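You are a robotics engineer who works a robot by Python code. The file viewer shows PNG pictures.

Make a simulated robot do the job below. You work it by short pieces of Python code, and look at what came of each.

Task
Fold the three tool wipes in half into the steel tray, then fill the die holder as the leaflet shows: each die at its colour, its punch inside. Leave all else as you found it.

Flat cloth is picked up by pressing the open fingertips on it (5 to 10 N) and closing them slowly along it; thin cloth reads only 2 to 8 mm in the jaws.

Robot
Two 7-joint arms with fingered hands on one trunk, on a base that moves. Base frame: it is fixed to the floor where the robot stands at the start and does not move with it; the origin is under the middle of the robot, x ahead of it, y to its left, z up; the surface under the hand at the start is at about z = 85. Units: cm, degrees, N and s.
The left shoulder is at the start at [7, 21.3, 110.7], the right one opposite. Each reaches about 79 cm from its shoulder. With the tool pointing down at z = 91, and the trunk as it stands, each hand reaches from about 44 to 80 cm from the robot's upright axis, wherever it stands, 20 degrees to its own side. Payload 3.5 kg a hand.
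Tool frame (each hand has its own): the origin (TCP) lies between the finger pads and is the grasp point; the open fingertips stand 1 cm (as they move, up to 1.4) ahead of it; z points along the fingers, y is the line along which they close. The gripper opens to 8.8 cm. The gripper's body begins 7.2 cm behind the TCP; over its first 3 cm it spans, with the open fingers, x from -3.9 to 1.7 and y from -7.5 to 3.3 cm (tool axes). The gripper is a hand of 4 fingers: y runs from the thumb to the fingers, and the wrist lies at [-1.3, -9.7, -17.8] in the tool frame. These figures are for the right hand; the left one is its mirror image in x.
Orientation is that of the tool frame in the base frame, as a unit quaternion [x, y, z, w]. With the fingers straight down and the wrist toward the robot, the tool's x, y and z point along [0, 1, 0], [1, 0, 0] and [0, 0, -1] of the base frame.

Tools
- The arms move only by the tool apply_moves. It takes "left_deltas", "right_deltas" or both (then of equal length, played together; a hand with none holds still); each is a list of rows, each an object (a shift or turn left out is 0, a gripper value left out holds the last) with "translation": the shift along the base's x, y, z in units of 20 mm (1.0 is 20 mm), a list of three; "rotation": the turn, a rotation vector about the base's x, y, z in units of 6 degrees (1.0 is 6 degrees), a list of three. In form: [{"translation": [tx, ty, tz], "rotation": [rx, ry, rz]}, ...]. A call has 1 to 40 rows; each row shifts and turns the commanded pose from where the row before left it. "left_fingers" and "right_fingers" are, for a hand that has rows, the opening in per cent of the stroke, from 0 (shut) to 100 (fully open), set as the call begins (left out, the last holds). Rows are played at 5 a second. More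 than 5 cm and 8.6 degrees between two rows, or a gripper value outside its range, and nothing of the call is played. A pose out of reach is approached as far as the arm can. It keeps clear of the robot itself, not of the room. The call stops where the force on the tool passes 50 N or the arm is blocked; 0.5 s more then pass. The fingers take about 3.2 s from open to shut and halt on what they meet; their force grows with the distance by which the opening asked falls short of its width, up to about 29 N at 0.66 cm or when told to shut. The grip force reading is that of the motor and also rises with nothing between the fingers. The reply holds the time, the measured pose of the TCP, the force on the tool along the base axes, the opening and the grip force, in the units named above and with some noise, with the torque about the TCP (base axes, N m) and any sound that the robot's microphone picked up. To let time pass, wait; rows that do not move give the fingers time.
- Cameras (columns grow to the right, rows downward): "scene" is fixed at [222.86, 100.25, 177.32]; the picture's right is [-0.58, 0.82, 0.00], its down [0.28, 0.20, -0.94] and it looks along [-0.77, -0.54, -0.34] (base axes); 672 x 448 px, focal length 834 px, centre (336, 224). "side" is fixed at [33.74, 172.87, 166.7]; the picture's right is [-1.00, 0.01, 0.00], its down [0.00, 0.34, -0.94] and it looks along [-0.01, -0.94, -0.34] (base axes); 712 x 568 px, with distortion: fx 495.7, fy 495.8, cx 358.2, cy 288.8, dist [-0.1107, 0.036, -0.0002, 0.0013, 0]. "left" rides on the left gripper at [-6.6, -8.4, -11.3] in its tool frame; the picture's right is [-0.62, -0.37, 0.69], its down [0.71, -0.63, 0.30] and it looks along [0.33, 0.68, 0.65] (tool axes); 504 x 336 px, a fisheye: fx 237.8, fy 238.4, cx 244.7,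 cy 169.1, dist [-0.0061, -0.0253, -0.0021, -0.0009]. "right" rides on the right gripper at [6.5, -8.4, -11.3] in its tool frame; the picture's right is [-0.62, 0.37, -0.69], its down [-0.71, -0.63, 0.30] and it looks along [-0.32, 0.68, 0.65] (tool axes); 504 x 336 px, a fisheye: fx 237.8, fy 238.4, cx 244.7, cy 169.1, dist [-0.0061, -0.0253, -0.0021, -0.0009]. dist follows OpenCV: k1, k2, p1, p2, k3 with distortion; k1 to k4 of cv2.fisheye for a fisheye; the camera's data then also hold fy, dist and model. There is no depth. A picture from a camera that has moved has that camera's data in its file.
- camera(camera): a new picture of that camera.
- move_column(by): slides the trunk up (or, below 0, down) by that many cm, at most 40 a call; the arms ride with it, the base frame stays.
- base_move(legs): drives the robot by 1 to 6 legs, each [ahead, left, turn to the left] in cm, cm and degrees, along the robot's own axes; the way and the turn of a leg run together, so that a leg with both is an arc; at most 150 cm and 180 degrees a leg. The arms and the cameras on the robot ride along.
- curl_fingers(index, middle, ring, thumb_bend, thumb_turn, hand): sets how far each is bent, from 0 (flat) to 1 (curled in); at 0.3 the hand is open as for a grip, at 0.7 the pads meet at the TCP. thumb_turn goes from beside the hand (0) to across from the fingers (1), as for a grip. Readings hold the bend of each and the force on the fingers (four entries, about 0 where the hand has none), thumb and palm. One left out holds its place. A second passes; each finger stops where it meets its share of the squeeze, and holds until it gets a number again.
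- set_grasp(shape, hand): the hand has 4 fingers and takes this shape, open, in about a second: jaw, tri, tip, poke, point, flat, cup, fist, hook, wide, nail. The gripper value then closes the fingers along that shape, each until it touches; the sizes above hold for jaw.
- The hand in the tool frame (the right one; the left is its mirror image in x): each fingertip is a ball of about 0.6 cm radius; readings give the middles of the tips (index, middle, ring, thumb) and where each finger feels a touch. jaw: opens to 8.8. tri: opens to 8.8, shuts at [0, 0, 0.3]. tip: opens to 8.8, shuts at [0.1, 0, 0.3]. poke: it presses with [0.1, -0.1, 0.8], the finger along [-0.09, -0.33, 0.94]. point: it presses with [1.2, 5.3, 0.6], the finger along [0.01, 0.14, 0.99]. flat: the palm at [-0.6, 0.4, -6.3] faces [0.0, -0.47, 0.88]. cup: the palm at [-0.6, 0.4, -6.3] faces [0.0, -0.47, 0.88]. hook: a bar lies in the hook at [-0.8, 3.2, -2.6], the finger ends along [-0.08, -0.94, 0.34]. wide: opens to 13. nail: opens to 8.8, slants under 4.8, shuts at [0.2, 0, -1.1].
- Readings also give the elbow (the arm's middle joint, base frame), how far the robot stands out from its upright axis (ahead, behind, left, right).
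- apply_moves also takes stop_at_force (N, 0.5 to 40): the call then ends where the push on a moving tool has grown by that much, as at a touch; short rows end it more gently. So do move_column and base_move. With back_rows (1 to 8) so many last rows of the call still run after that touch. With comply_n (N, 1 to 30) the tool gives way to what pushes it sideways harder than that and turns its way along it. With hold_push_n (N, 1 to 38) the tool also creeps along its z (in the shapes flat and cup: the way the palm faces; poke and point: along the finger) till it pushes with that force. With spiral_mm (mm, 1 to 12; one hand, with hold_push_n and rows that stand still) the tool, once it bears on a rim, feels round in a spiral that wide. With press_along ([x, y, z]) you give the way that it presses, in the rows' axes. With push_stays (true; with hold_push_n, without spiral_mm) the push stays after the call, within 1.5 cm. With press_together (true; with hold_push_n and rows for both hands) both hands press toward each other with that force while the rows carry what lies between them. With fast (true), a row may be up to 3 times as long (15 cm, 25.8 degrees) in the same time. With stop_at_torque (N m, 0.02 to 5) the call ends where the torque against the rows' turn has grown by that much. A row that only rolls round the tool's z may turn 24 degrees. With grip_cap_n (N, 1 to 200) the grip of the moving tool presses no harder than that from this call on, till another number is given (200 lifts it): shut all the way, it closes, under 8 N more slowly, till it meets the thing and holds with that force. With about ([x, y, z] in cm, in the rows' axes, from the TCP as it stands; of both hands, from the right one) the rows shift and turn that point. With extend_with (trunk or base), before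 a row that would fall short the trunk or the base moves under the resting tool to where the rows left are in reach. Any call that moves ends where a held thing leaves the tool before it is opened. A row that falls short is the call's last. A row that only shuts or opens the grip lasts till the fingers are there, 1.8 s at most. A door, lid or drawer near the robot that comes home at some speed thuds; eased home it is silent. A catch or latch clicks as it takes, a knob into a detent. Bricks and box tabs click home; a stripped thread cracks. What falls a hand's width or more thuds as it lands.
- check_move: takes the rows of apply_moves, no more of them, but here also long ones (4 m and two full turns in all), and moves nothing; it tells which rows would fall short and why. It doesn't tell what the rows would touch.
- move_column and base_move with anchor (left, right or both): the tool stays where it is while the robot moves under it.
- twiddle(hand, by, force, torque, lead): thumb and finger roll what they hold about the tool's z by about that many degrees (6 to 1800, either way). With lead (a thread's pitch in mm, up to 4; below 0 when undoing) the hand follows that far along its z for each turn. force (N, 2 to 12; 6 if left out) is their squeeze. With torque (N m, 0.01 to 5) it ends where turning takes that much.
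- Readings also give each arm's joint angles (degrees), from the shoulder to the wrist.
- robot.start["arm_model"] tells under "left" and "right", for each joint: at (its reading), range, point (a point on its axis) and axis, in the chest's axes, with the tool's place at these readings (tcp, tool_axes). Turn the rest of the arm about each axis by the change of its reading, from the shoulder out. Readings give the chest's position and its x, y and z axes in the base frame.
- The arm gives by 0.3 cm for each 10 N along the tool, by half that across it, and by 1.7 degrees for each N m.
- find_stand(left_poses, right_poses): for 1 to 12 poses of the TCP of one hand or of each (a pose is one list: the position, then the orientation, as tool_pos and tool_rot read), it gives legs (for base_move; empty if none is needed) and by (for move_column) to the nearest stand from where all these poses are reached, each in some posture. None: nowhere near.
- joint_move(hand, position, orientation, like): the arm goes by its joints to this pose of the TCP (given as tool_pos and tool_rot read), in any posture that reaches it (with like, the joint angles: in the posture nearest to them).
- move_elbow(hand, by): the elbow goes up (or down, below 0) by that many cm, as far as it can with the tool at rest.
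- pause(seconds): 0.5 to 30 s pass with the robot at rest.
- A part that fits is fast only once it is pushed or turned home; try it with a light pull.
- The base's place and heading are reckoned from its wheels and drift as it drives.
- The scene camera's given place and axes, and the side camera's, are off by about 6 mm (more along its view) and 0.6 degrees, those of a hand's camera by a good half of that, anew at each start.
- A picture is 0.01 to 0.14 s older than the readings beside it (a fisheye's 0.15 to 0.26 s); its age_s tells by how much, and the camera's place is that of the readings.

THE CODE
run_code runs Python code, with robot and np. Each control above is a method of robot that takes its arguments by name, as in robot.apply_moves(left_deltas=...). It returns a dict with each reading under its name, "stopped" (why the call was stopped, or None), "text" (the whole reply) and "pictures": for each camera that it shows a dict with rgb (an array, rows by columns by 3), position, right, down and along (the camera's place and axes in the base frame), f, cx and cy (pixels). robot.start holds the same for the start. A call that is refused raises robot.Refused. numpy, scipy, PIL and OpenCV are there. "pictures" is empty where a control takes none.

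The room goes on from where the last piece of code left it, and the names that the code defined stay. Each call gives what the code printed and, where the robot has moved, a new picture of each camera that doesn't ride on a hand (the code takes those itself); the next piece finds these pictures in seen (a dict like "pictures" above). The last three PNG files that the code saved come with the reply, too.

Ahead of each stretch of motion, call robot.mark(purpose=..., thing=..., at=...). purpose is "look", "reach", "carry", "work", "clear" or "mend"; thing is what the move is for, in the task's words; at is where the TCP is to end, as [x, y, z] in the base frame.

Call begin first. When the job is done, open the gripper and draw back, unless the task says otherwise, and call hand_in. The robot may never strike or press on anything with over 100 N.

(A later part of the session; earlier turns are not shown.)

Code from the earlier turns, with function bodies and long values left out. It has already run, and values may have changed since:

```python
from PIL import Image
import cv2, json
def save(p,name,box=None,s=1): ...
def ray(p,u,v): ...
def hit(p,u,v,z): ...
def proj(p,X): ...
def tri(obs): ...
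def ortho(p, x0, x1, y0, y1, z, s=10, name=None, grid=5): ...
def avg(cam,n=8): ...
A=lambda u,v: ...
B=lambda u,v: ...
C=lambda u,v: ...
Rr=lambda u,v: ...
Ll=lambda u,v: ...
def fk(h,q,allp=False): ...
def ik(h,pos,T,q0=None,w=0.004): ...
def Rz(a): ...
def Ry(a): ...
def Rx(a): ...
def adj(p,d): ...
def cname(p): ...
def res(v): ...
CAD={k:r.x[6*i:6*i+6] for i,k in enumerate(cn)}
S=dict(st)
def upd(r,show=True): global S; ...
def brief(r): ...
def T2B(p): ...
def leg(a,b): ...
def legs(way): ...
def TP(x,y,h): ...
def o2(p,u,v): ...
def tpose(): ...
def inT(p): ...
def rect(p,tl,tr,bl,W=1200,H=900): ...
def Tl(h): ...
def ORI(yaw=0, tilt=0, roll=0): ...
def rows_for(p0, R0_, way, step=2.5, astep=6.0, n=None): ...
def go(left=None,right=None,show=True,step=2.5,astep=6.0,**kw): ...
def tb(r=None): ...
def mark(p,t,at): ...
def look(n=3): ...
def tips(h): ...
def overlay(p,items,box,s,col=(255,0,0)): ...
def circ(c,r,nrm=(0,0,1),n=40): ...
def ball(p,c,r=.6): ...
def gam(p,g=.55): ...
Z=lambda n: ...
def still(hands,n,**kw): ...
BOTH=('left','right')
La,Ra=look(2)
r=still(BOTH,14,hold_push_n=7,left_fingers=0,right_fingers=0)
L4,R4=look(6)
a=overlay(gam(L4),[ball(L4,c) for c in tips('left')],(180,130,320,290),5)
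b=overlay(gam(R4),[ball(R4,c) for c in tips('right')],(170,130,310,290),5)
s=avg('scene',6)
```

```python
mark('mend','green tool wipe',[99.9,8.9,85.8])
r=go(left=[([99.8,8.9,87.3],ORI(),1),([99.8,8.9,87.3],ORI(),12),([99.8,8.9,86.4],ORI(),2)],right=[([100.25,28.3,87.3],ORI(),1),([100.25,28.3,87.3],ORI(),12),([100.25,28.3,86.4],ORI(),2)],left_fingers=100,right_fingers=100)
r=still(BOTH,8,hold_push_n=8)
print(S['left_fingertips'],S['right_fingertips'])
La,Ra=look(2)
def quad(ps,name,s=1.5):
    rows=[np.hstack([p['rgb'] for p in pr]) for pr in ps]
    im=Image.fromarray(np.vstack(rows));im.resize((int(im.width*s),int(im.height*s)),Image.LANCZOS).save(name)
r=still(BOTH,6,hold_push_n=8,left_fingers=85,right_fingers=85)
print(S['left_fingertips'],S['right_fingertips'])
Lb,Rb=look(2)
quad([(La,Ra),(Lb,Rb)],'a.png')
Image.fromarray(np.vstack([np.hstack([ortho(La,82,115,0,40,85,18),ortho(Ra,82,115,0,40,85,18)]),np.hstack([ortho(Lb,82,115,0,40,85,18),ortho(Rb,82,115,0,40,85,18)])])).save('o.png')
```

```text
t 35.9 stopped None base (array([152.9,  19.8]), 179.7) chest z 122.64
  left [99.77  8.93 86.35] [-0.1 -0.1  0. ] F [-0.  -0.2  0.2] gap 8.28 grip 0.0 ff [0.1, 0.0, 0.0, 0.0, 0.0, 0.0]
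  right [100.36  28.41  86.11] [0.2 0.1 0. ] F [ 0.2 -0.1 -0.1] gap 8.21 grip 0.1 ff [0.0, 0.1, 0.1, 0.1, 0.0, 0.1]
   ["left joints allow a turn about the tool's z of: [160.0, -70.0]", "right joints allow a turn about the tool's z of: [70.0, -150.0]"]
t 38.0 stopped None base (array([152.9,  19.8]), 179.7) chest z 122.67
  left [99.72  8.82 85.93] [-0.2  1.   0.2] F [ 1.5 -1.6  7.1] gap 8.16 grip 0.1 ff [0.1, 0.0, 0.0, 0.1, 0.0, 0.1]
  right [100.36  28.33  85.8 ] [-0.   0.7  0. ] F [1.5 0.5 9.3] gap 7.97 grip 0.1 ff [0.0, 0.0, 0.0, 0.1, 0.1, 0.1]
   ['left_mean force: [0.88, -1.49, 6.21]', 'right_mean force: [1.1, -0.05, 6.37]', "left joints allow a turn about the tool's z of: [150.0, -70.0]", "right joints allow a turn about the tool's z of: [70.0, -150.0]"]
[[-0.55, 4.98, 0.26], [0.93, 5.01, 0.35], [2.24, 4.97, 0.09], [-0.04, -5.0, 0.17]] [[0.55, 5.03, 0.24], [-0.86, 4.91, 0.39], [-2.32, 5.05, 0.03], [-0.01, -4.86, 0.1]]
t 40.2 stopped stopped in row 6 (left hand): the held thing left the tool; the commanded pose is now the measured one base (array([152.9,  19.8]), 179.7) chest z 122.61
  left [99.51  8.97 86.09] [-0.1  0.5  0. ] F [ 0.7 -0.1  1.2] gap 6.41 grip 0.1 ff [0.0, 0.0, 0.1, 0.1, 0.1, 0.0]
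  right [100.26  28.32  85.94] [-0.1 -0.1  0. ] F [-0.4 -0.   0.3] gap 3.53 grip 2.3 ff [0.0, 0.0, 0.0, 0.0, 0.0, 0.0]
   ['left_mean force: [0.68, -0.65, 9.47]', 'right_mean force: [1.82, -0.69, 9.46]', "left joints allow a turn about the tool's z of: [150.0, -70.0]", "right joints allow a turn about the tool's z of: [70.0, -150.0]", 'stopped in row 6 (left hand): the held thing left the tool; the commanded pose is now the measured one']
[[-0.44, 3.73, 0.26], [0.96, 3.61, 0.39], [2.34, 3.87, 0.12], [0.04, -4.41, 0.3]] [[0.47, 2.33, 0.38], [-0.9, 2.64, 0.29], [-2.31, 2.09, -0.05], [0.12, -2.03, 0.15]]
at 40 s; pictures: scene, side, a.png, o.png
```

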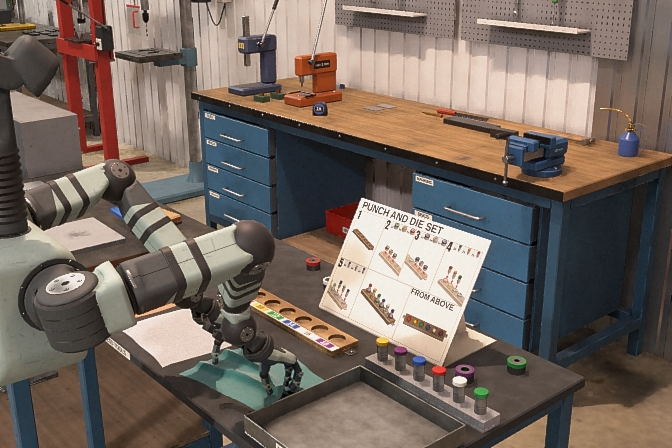

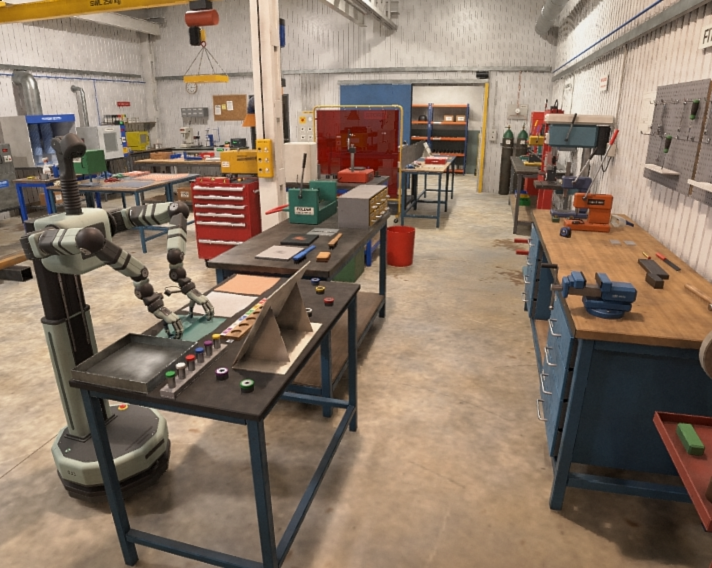

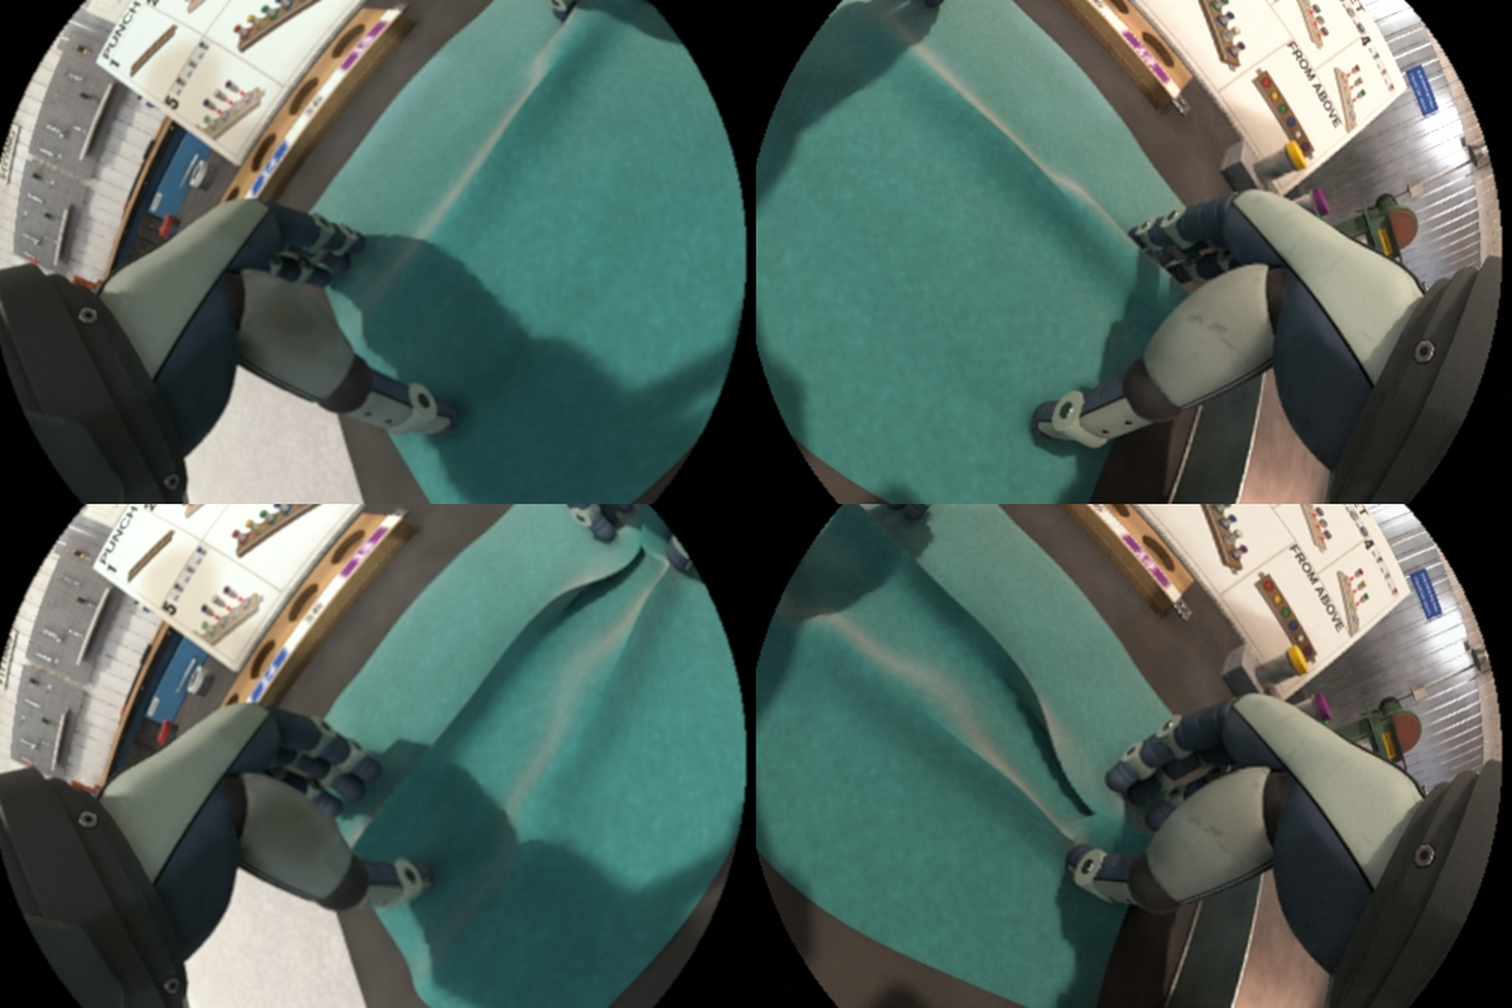

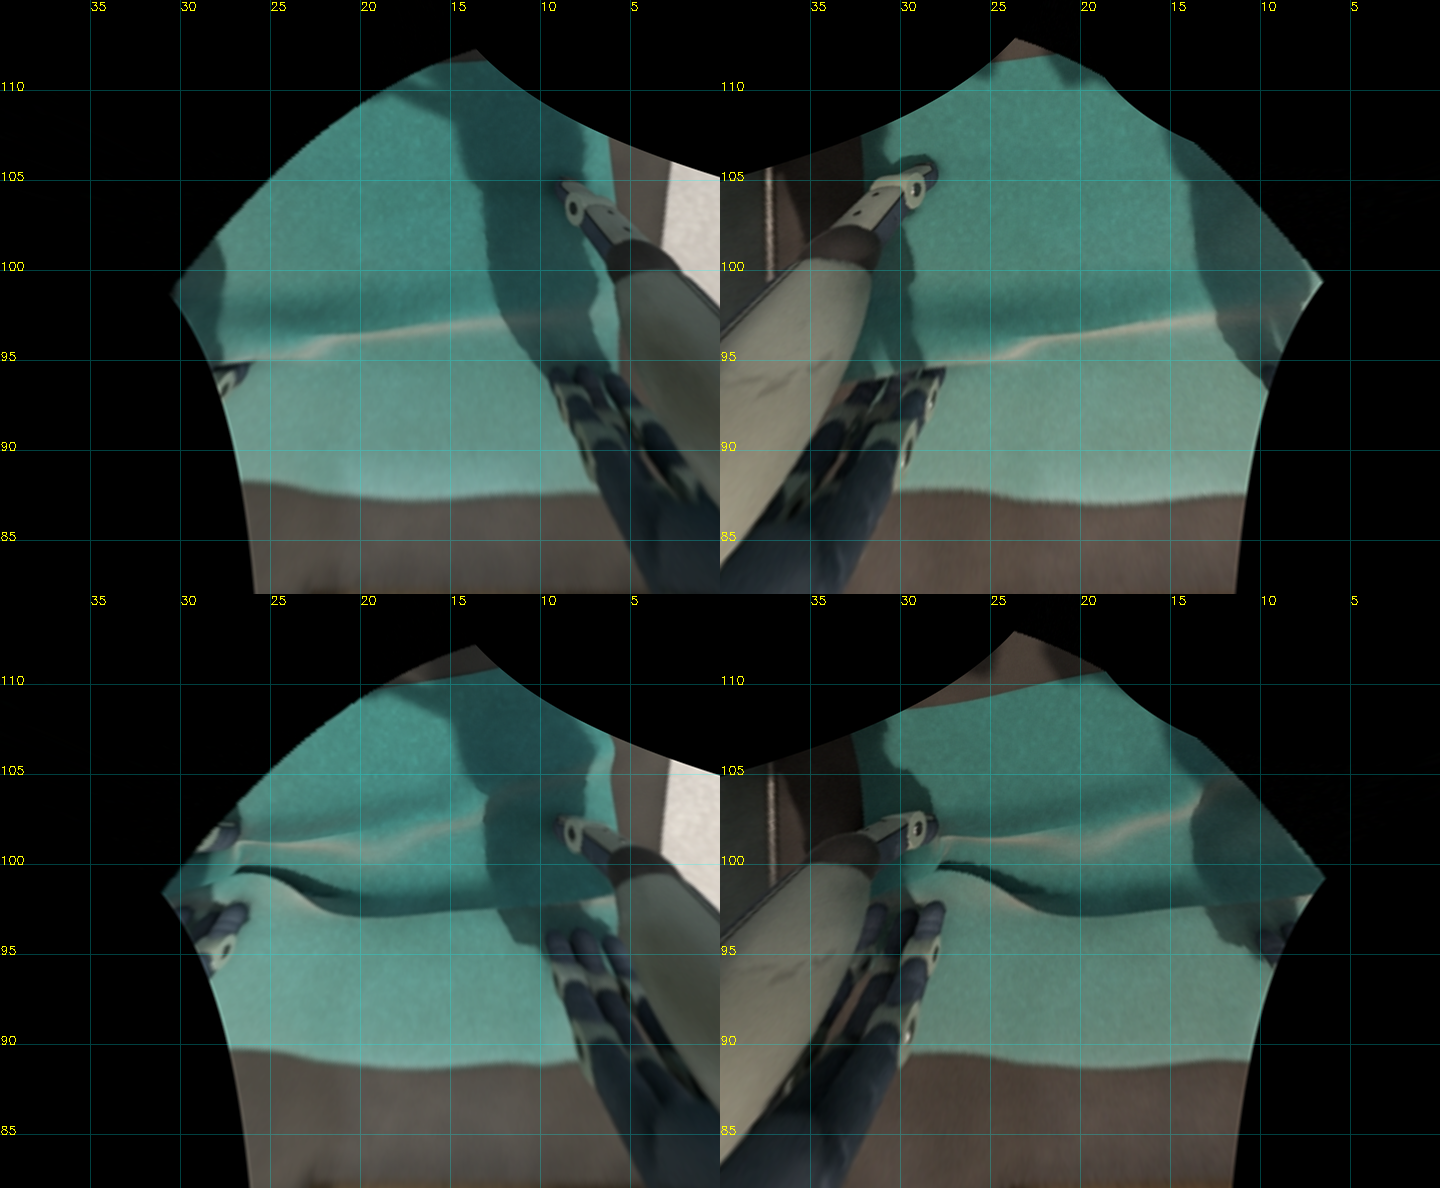

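```python
r=upd(robot.pause(seconds=0.5),False);tb(r)
print(S['left_fingertips'],S['right_fingertips'],S['left_bend'],S['right_bend'])
Lb,Rb=look(5)
quad([(gam(Lb,.8),gam(Rb,.8))],'a.png',1.8)
s=avg('scene',6);save(s,'b.png',(160,300,350,430),7)
s=avg('side',6);save(s,'c.png',(130,280,250,360),10)
```

```text
t 41.6 stopped None base (array([152.9,  19.8]), 179.7) chest z 122.64
  left [99.45  8.93 86.02] [0.  0.4 0. ] F [-0.1 -0.1  0.2] gap 7.42 grip 0.0 ff [0.1, 0.1, 0.1, 0.0, 0.1, 0.0]
  right [100.22  28.31  85.93] [-0.  -0.3  0. ] F [-0.1  0.2  0.6] gap 7.49 grip 0.1 ff [0.0, 0.0, 0.0, 0.0, 0.0, 0.1]
   ['left_mean force: [-0.2, -0.07, 0.12]', 'right_mean force: [0.01, 0.14, 0.36]']
[[-0.5, 4.28, 0.33], [1.03, 4.28, 0.37], [2.22, 4.38, 0.14], [0.05, -4.43, 0.23]] [[0.48, 4.34, 0.3], [-0.94, 4.37, 0.33], [-2.31, 4.37, 0.02], [0.0, -4.45, 0.23]] [0.36, 0.36, 0.36, 0.36, 0.98] [0.36, 0.35, 0.36, 0.37, 0.98]
at 42 s; pictures: scene, side, a.png, b.png, c.png
```

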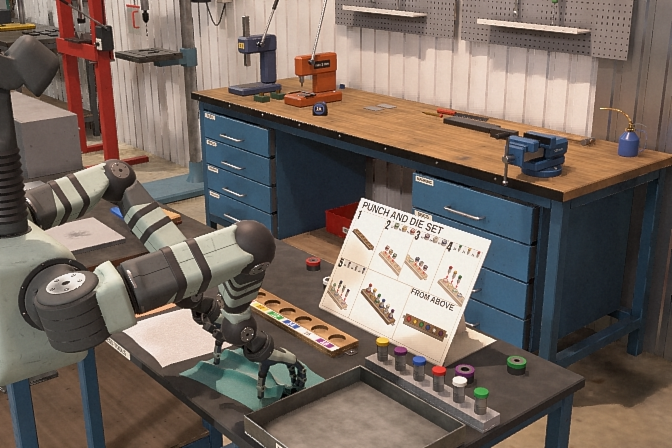

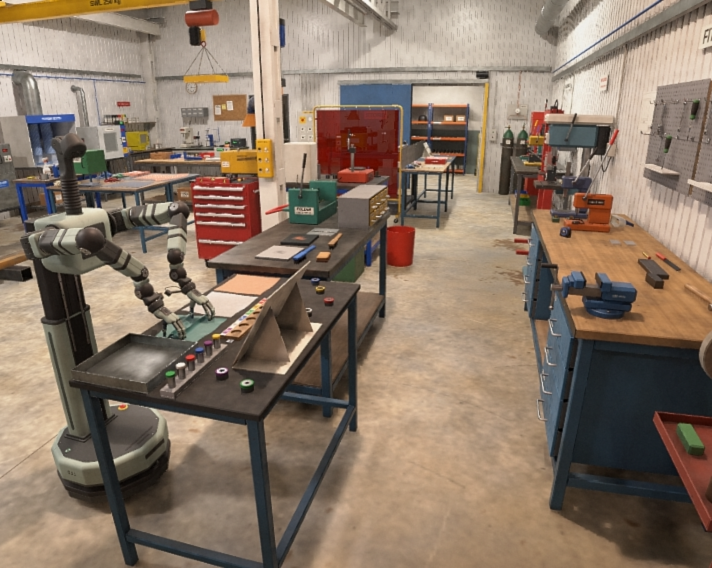

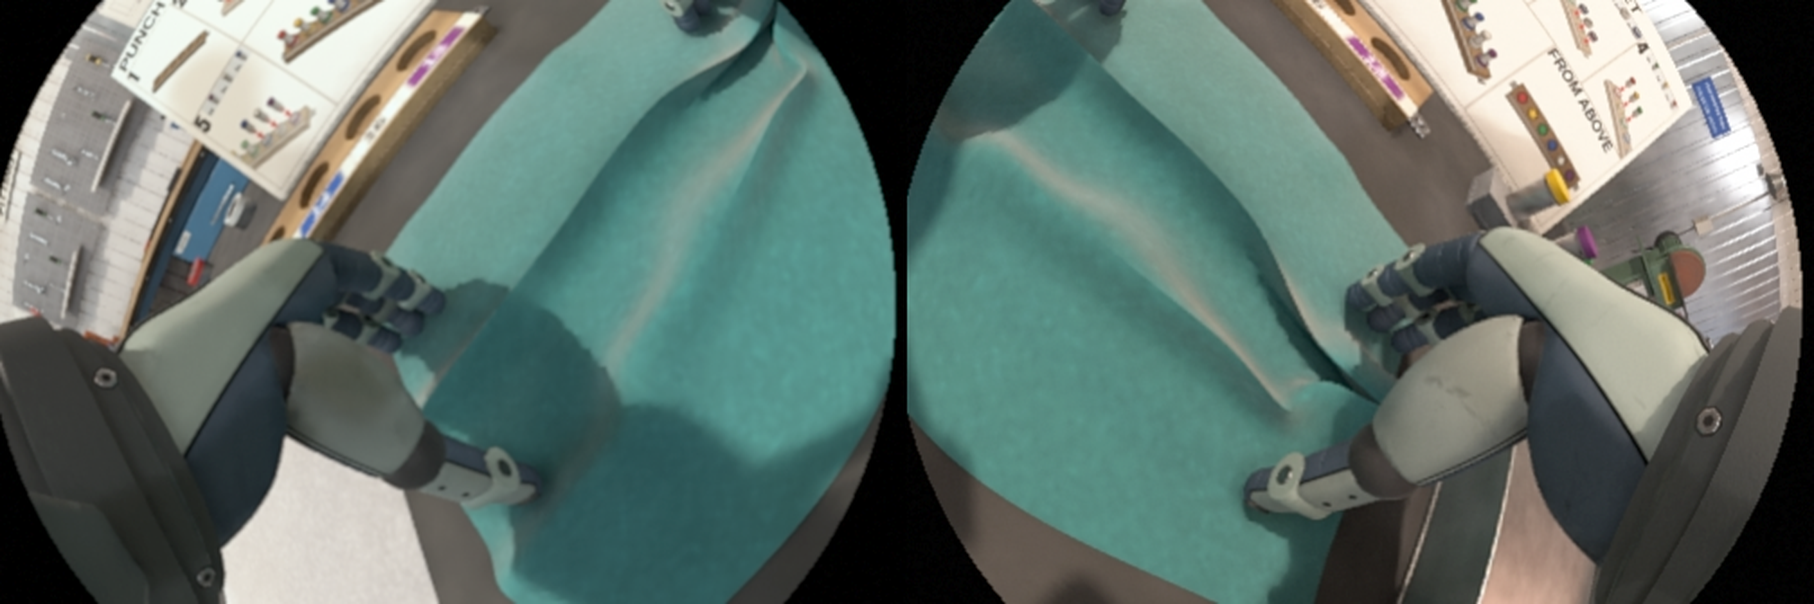

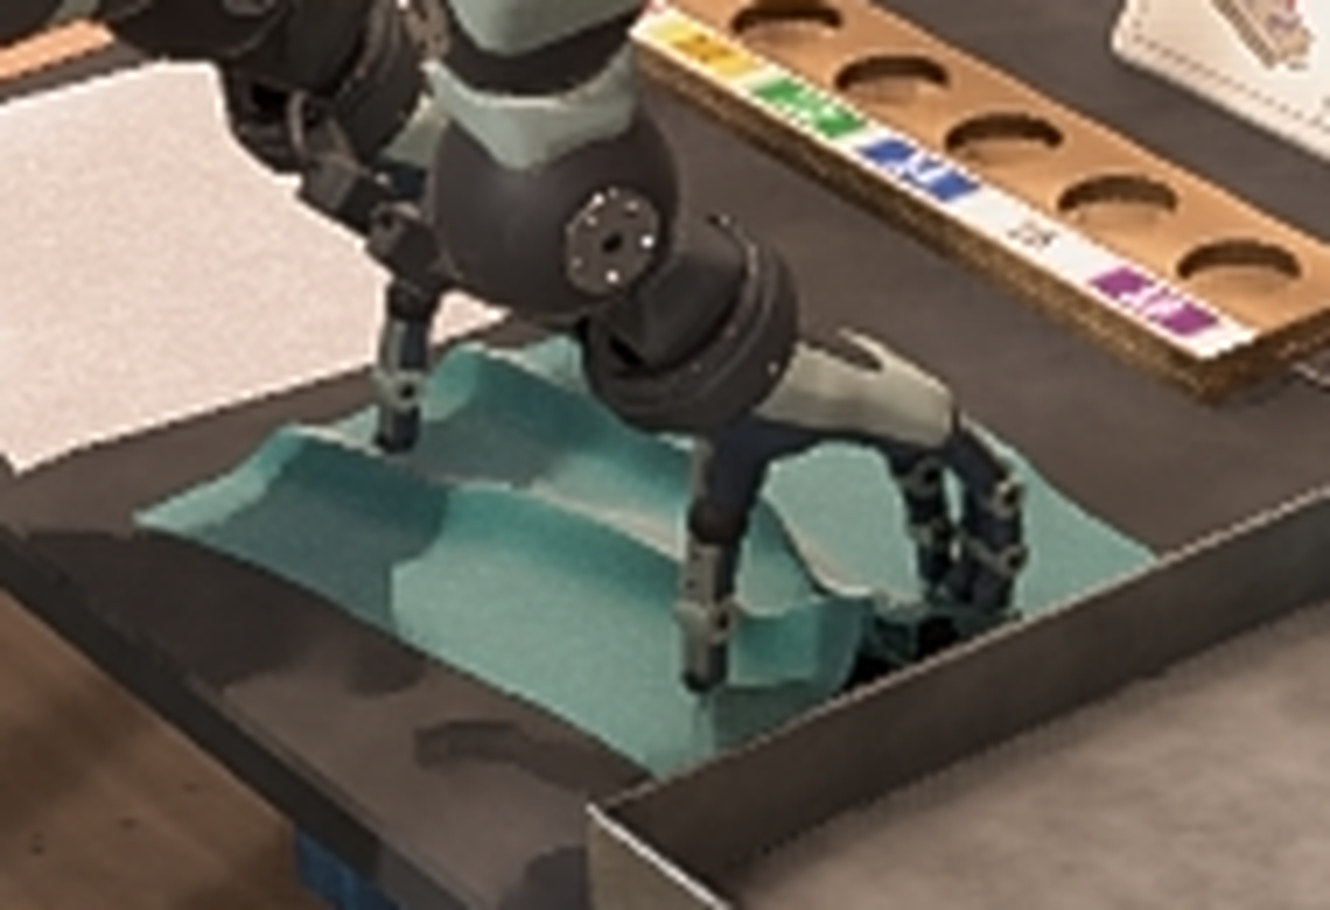

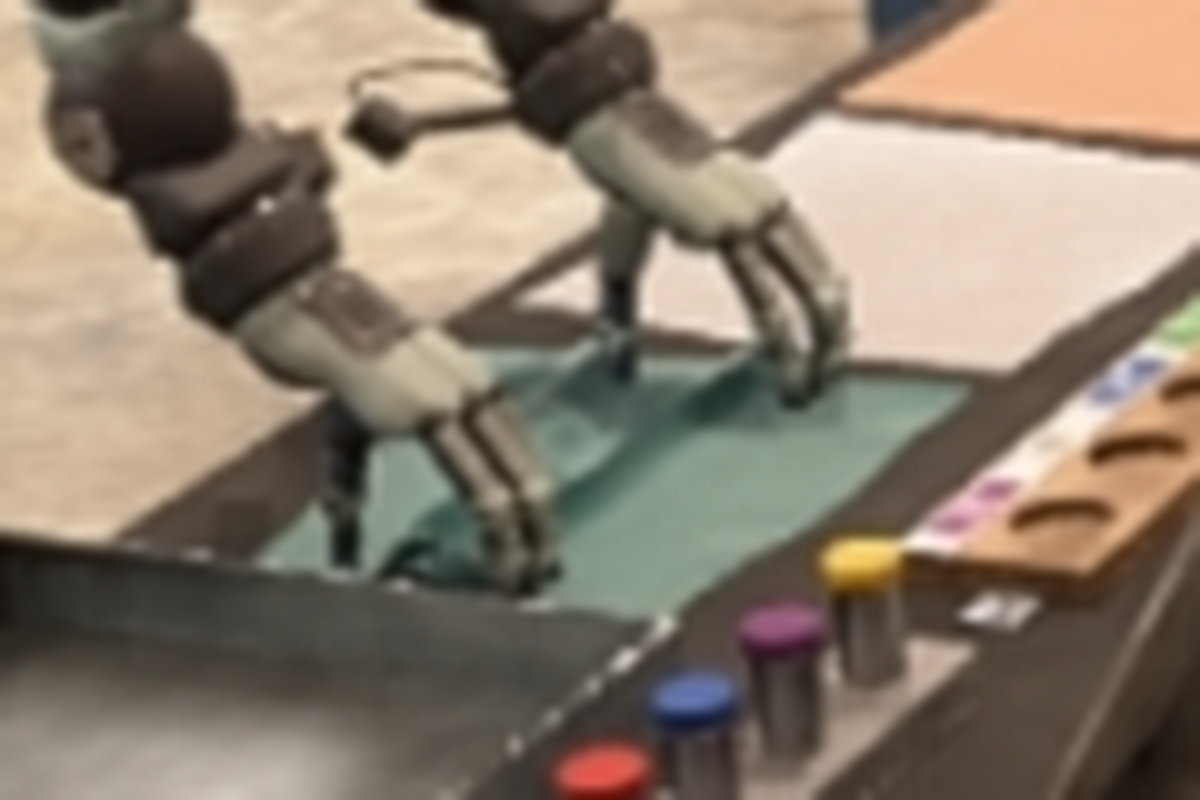

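```python
def SC(n=6):return inT(adj(avg('scene',n),CAD['sc']))
def SD(n=6):return inT(adj(avg('side',n),CAD['sd']))
s=SC(10)
save(gam(s,.9),'a.png',(172,338,252,384),16)
def hity(p,u,v,y):
    o,d=ray(p,u,v);return o+d*(y-o[1])/d[1]
for u,v in[(137,520),(195,497),(288,428),(345,425),(385,415),(465,345),(520,352),(570,337)]:
    print(hity(s,160+u/7-.5,300+v/7-.5,7.6).round(1))
# enhance shading of the ridged cloth in the hand pictures
def enh(p,box,s):
    g=p['rgb'].astype(float)[...,1];g=cv2.GaussianBlur(g,(0,0),1.2)
    lap=cv2.GaussianBlur(g,(0,0),2)-cv2.GaussianBlur(g,(0,0),5)
    im=np.clip(128+lap*25,0,255).astype(np.uint8);q=dict(p);q['rgb']=np.dstack([im]*3);return q
Image.fromarray(np.hstack([ortho(enh(Lb,0,0),82,115,0,40,86,18),ortho(enh(Rb,0,0),82,115,0,40,86,18)])).save('o.png')
Image.fromarray(np.hstack([ortho(Lb,82,115,0,40,86.8,18),ortho(Rb,82,115,0,40,86.8,18)])).save('b.png')
```

```text
[111.3   7.6  83.9]
[109.1   7.6  83.9]
[105.6   7.6  85.1]
[103.5   7.6  84.5]
[102.    7.6  84.3]
[98.9  7.6 85.7]
[96.8  7.6 84.7]
[94.8  7.6 84.6]
at 42 s; pictures: a.png, o.png, b.png
```

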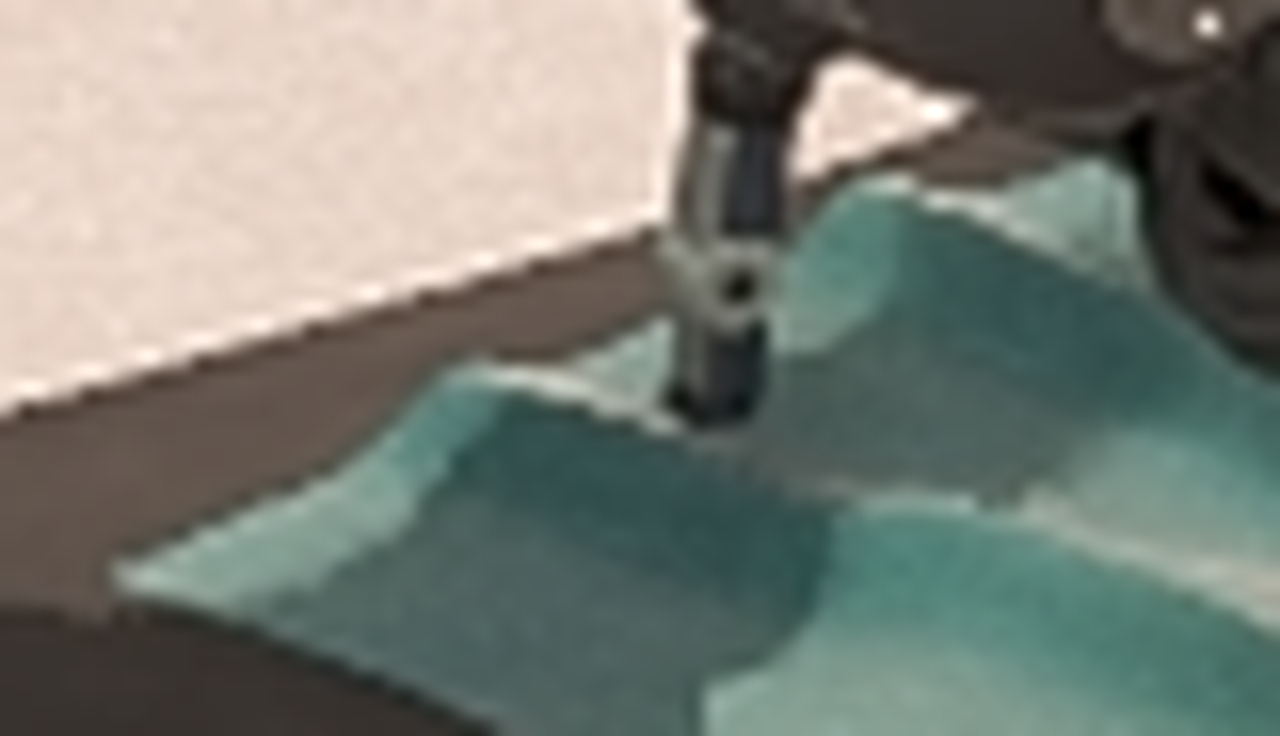

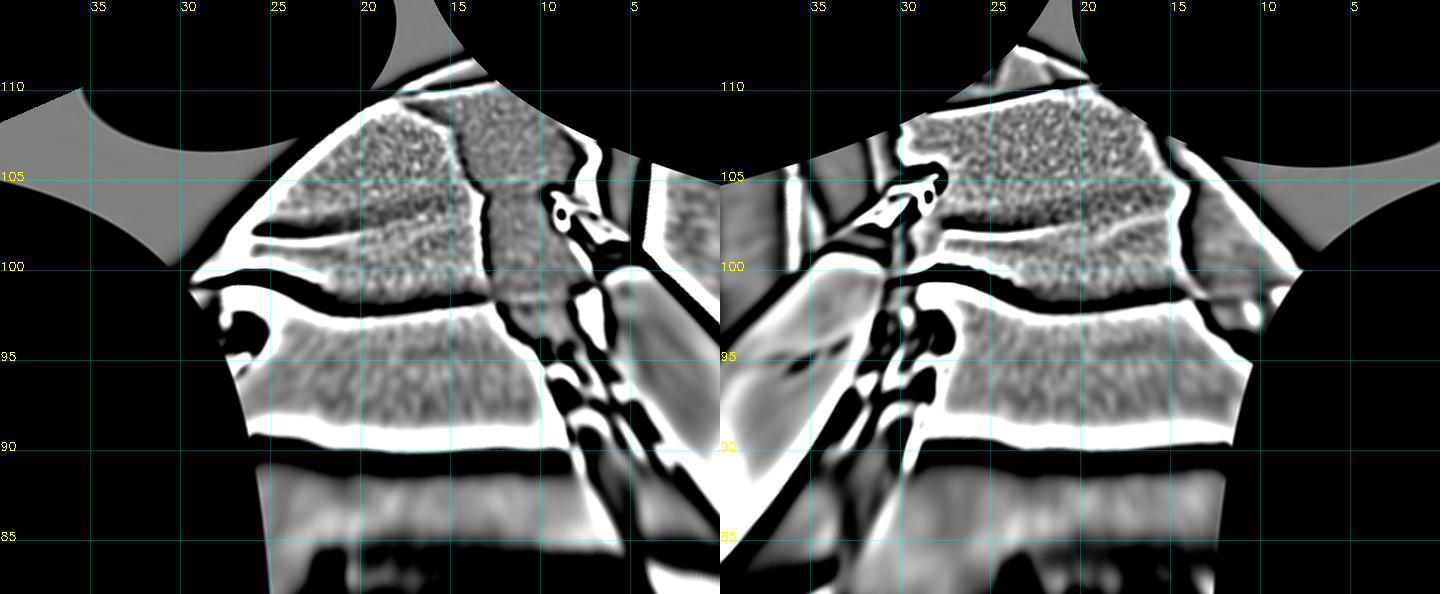

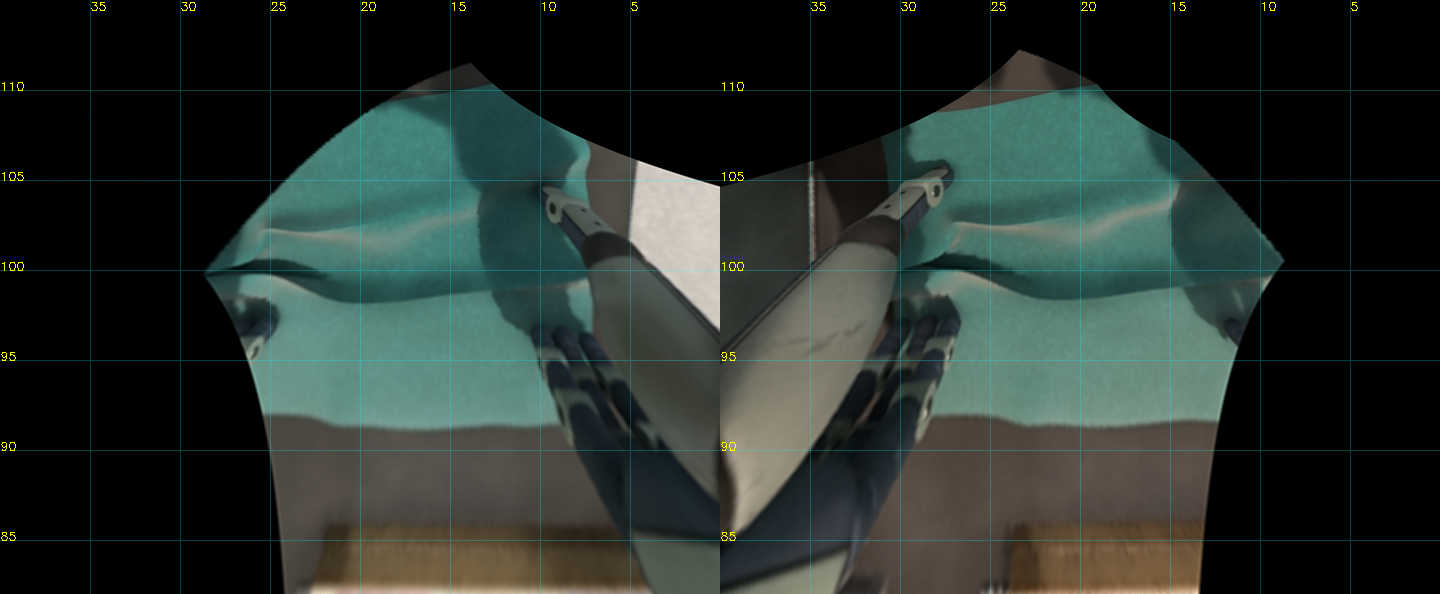

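```python
mark('mend','green tool wipe',[103.8,28.3,87])
th=tips('right')[3];off=np.array(S['right_fingertips'][3])
Rt=ORI(0,-14);p1=th-Rt@off
print(th,p1)
r=go(right=[(p1,Rt,3)])
r=still(['right'],4,hold_push_n=5)
p,_=Tl('right')
r=robot.apply_moves(right_deltas=rows_for(p,Rt,[(p+[3.5,0,0],Rt,9)]),hold_push_n=5);upd(r,False);tb(r)
Lb,Rb=look(3)
quad([(gam(Lb,.8),gam(Rb,.8))],'a.png',1.8)
s=avg('scene',6);save(s,'b.png',(160,300,350,430),7)
Image.fromarray(np.hstack([ortho(Lb,82,115,0,40,85,18),ortho(Rb,82,115,0,40,85,18)])).save('o.png')
```

```text
[104.6678872   28.31619551  85.71954298] [100.40571325  28.31619551  87.01926343]
t 42.6 stopped None base (array([152.9,  19.8]), 179.7) chest z 122.64
  left [99.45  8.93 86.02] [0.  0.4 0. ] F [-0.2 -0.1  0.2] gap 7.42 grip 0.0 ff [0.1, 0.0, 0.1, 0.1, 0.0, 0.0]
  right [100.46  28.23  87.01] [-0.4 14.2  0.2] F [0.4 0.2 0. ] gap 7.44 grip 0.1 ff [0.0, 0.0, 0.1, 0.0, 0.0, 0.1]
   ["right joints allow a turn about the tool's z of: [70.0, -240.0]"]
t 43.5 stopped None base (array([152.9,  19.8]), 179.7) chest z 122.65
  left [99.48  8.93 86.02] [0.  0.4 0. ] F [-0.1 -0.1  0.3] gap 7.42 grip 0.0 ff [0.0, 0.0, 0.0, 0.0, 0.0, 0.1]
  right [100.36  28.21  86.9 ] [-0.4 13.8  0.1] F [0.6 0.6 5.8] gap 7.46 grip 0.1 ff [0.0, 0.1, 0.0, 0.1, 0.0, 0.1]
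   ['left_mean force: [-0.2, -0.08, 0.15]', 'right_mean force: [0.37, 0.16, 3.29]', "right joints allow a turn about the tool's z of: [60.0, -240.0]"]
t 45.8 stopped None base (array([152.9,  19.8]), 179.7) chest z 122.65
  left [99.44  8.92 86.01] [0.  0.4 0. ] F [-0.3 -0.2  0.4] gap 7.49 grip 0.0 ff [0.0, 0.1, 0.1, 0.1, 0.0, 0.0]
  right [103.49  28.26  86.9 ] [-0.5 14.1 -0.1] F [-5.  -0.2  9.4] gap 7.61 grip 0.0 ff [0.1, 0.0, 0.0, 0.0, 0.0, 0.1]
   ["right joints allow a turn about the tool's z of: [60.0, -180.0]"]
at 46 s; pictures: scene, side, a.png, b.png, o.png
```

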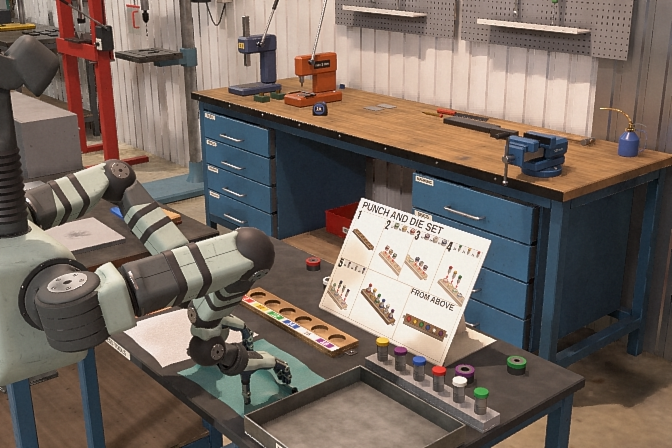

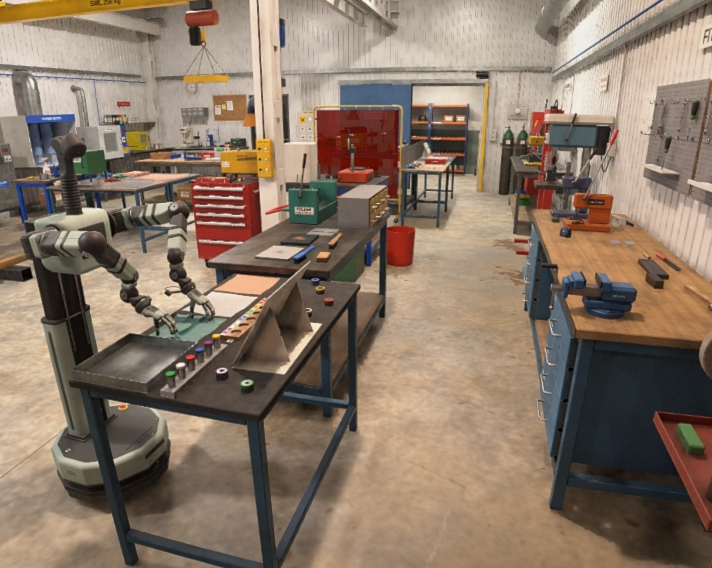

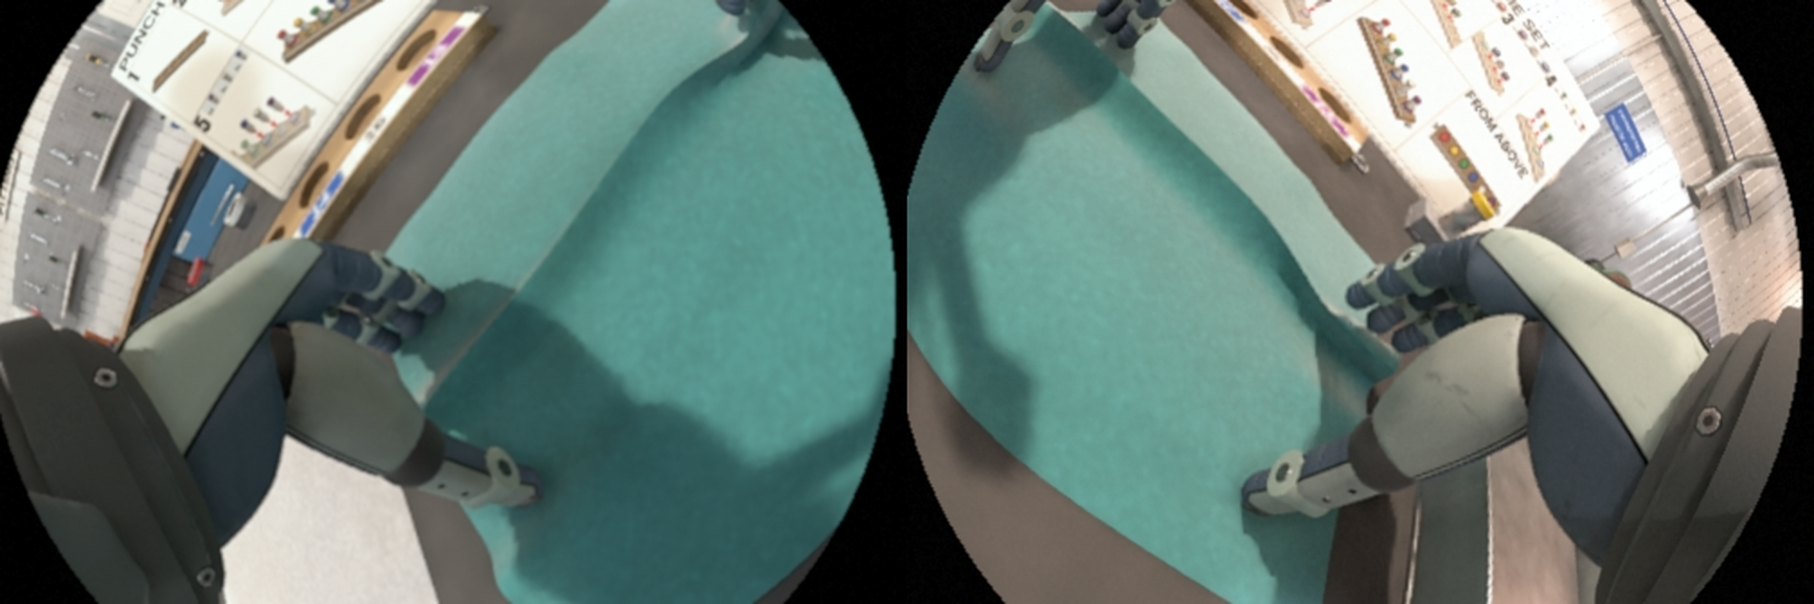

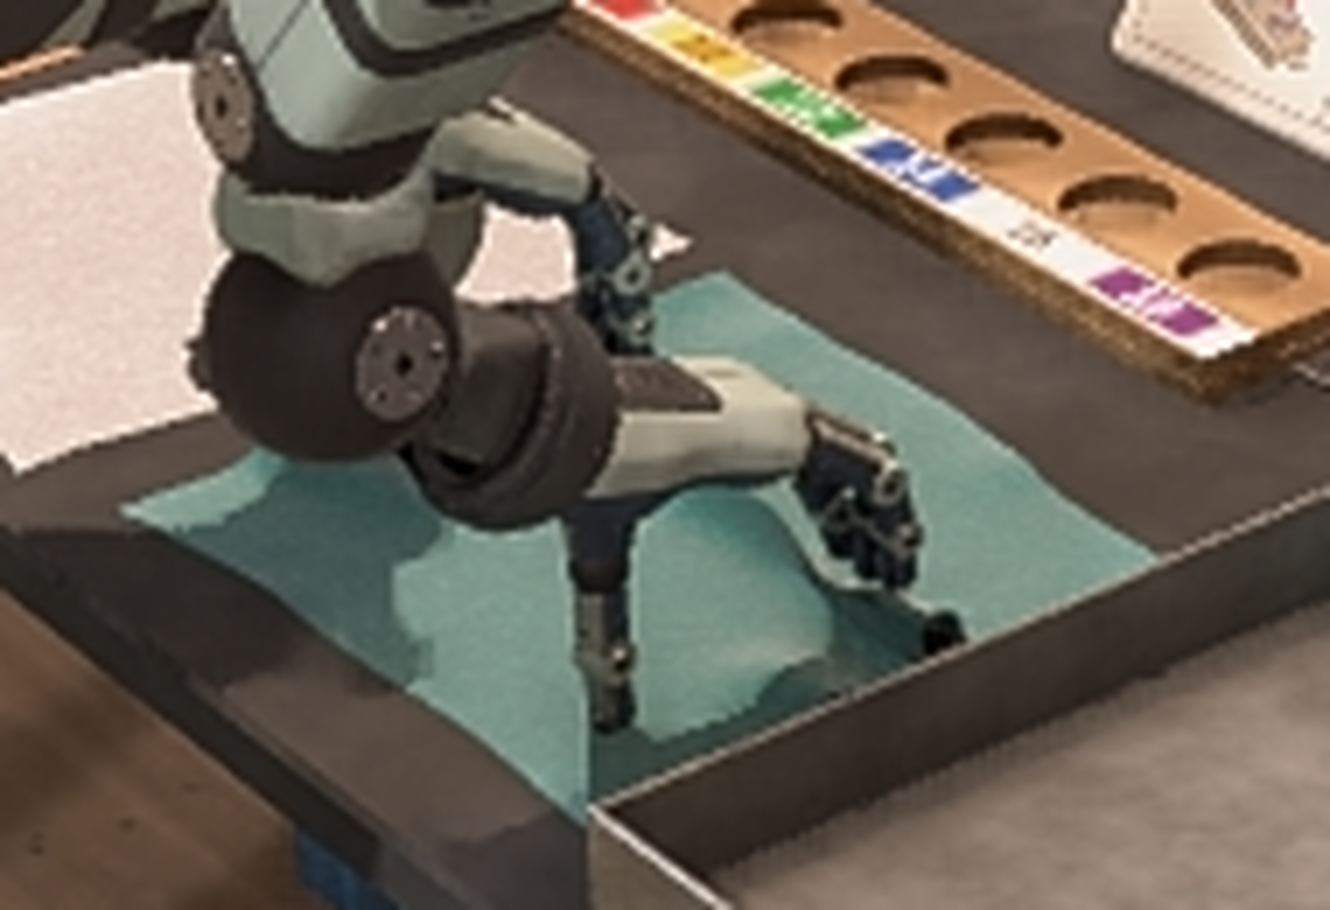

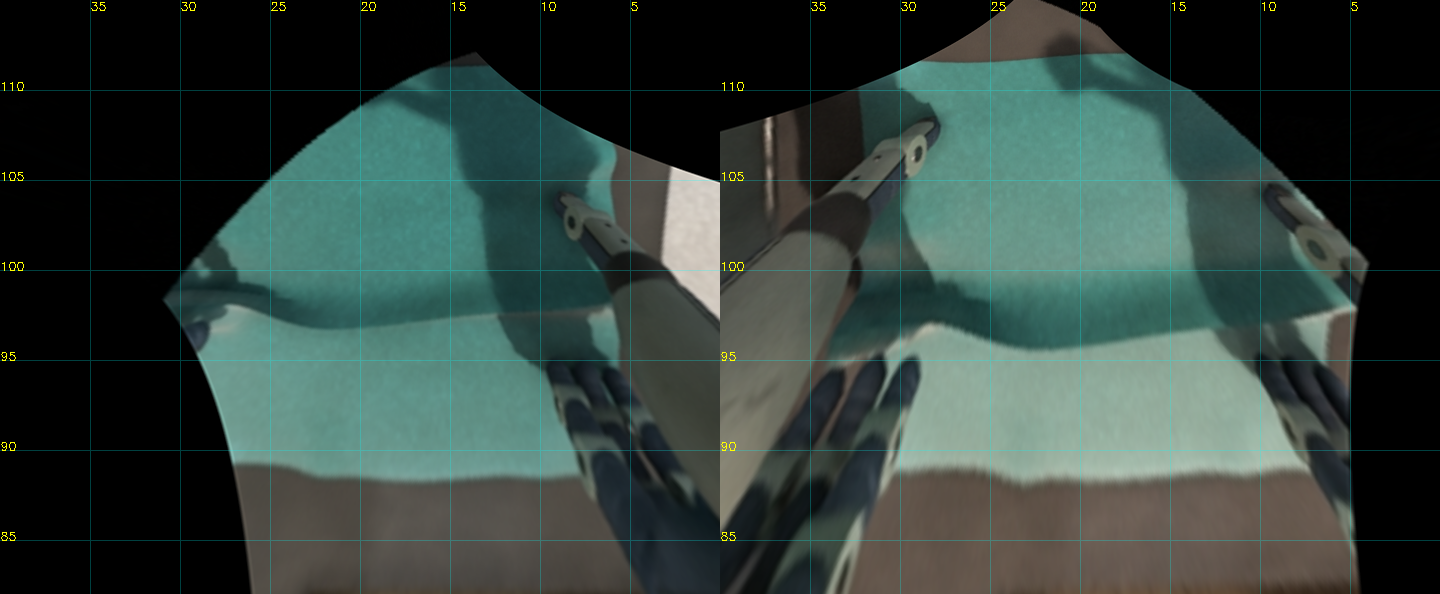

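```python
mark('reach','green tool wipe',[100.0,8.9,85.9])
r=go(left=[([99.6,8.9,86.8],ORI(),2),([100.0,8.9,86.8],ORI(),4),([100.0,8.9,86.4],ORI(),2)],
     right=[([103.0,28.3,88.2],ORI(0,-12),2),([100.2,28.3,87.8],ORI(0,-4),4),([100.2,28.3,86.35],ORI(),2)],left_fingers=64,right_fingers=64)
r=still(BOTH,5,hold_push_n=4)
La,Ra=look(2)
r=still(BOTH,8,hold_push_n=4,left_fingers=0,right_fingers=0)
print(S['left_fingertips'],S['right_fingertips'])
Lb,Rb=look(2)
quad([(gam(La,.8),gam(Ra,.8)),(gam(Lb,.8),gam(Rb,.8))],'a.png',1.5)
s=avg('scene',6);save(s,'b.png',(160,300,350,430),7)
```

```text
t 48.1 stopped None base (array([152.9,  19.8]), 179.7) chest z 122.65
  left [100.01   8.93  86.39] [0.  0.4 0. ] F [-0.3 -0.2  0.1] gap 5.64 grip 0.1 ff [0.1, 0.0, 0.1, 0.0, 0.1, 0.1]
  right [100.56  28.34  85.95] [0.1 0.2 0. ] F [-0.7 -0.1  1.4] gap 5.81 grip 0.1 ff [0.0, 0.0, 0.0, 0.0, 0.0, 0.0]
   ["left joints allow a turn about the tool's z of: [160.0, -60.0]", "right joints allow a turn about the tool's z of: [60.0, -150.0]"]
t 49.6 stopped None base (array([152.9,  19.8]), 179.7) chest z 122.66
  left [100.02   8.87  86.04] [0.  0.4 0. ] F [-0.2 -0.1  4.1] gap 5.66 grip 0.2 ff [0.0, 0.0, 0.0, 0.0, 0.0, 0.0]
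  right [100.58  28.28  85.92] [0.1 0.1 0. ] F [-0.9  0.5  4.2] gap 5.76 grip 0.0 ff [0.0, 0.0, 0.1, 0.0, 0.0, 0.0]
   ['left_mean force: [-0.24, 0.08, 2.67]', 'right_mean force: [-0.51, 0.47, 3.87]', "left joints allow a turn about the tool's z of: [160.0, -60.0]", "right joints allow a turn about the tool's z of: [70.0, -150.0]"]
t 54.5 stopped None base (array([152.9,  19.8]), 179.7) chest z 122.61
  left [100.09   8.92  86.1 ] [0.2 0.  0. ] F [0.5 0.4 3. ] gap 0.0 grip 29.3 ff [0.0, 0.1, 0.0, 0.1, 0.0, 0.0]
  right [100.69  28.15  86.16] [0.2 0.  0. ] F [ 1.2 -1.3  3.4] gap 0.02 grip 29.2 ff [0.1, 0.0, 0.0, 0.0, 0.0, 0.0]
   ['left_mean force: [0.55, -0.29, 4.12]', 'right_mean force: [1.7, -1.75, 4.31]', "left joints allow a turn about the tool's z of: [160.0, -60.0]", "right joints allow a turn about the tool's z of: [70.0, -160.0]"]
[[-0.6, 0.93, 0.39], [1.02, 0.83, 0.25], [2.28, 0.31, 0.05], [-0.09, 0.14, 0.19]] [[0.5, 0.68, 0.45], [-0.9, 1.0, 0.18], [-2.41, 0.5, 0.02], [-0.2, 0.17, -0.01]]
at 55 s; pictures: scene, side, a.png, b.png
```

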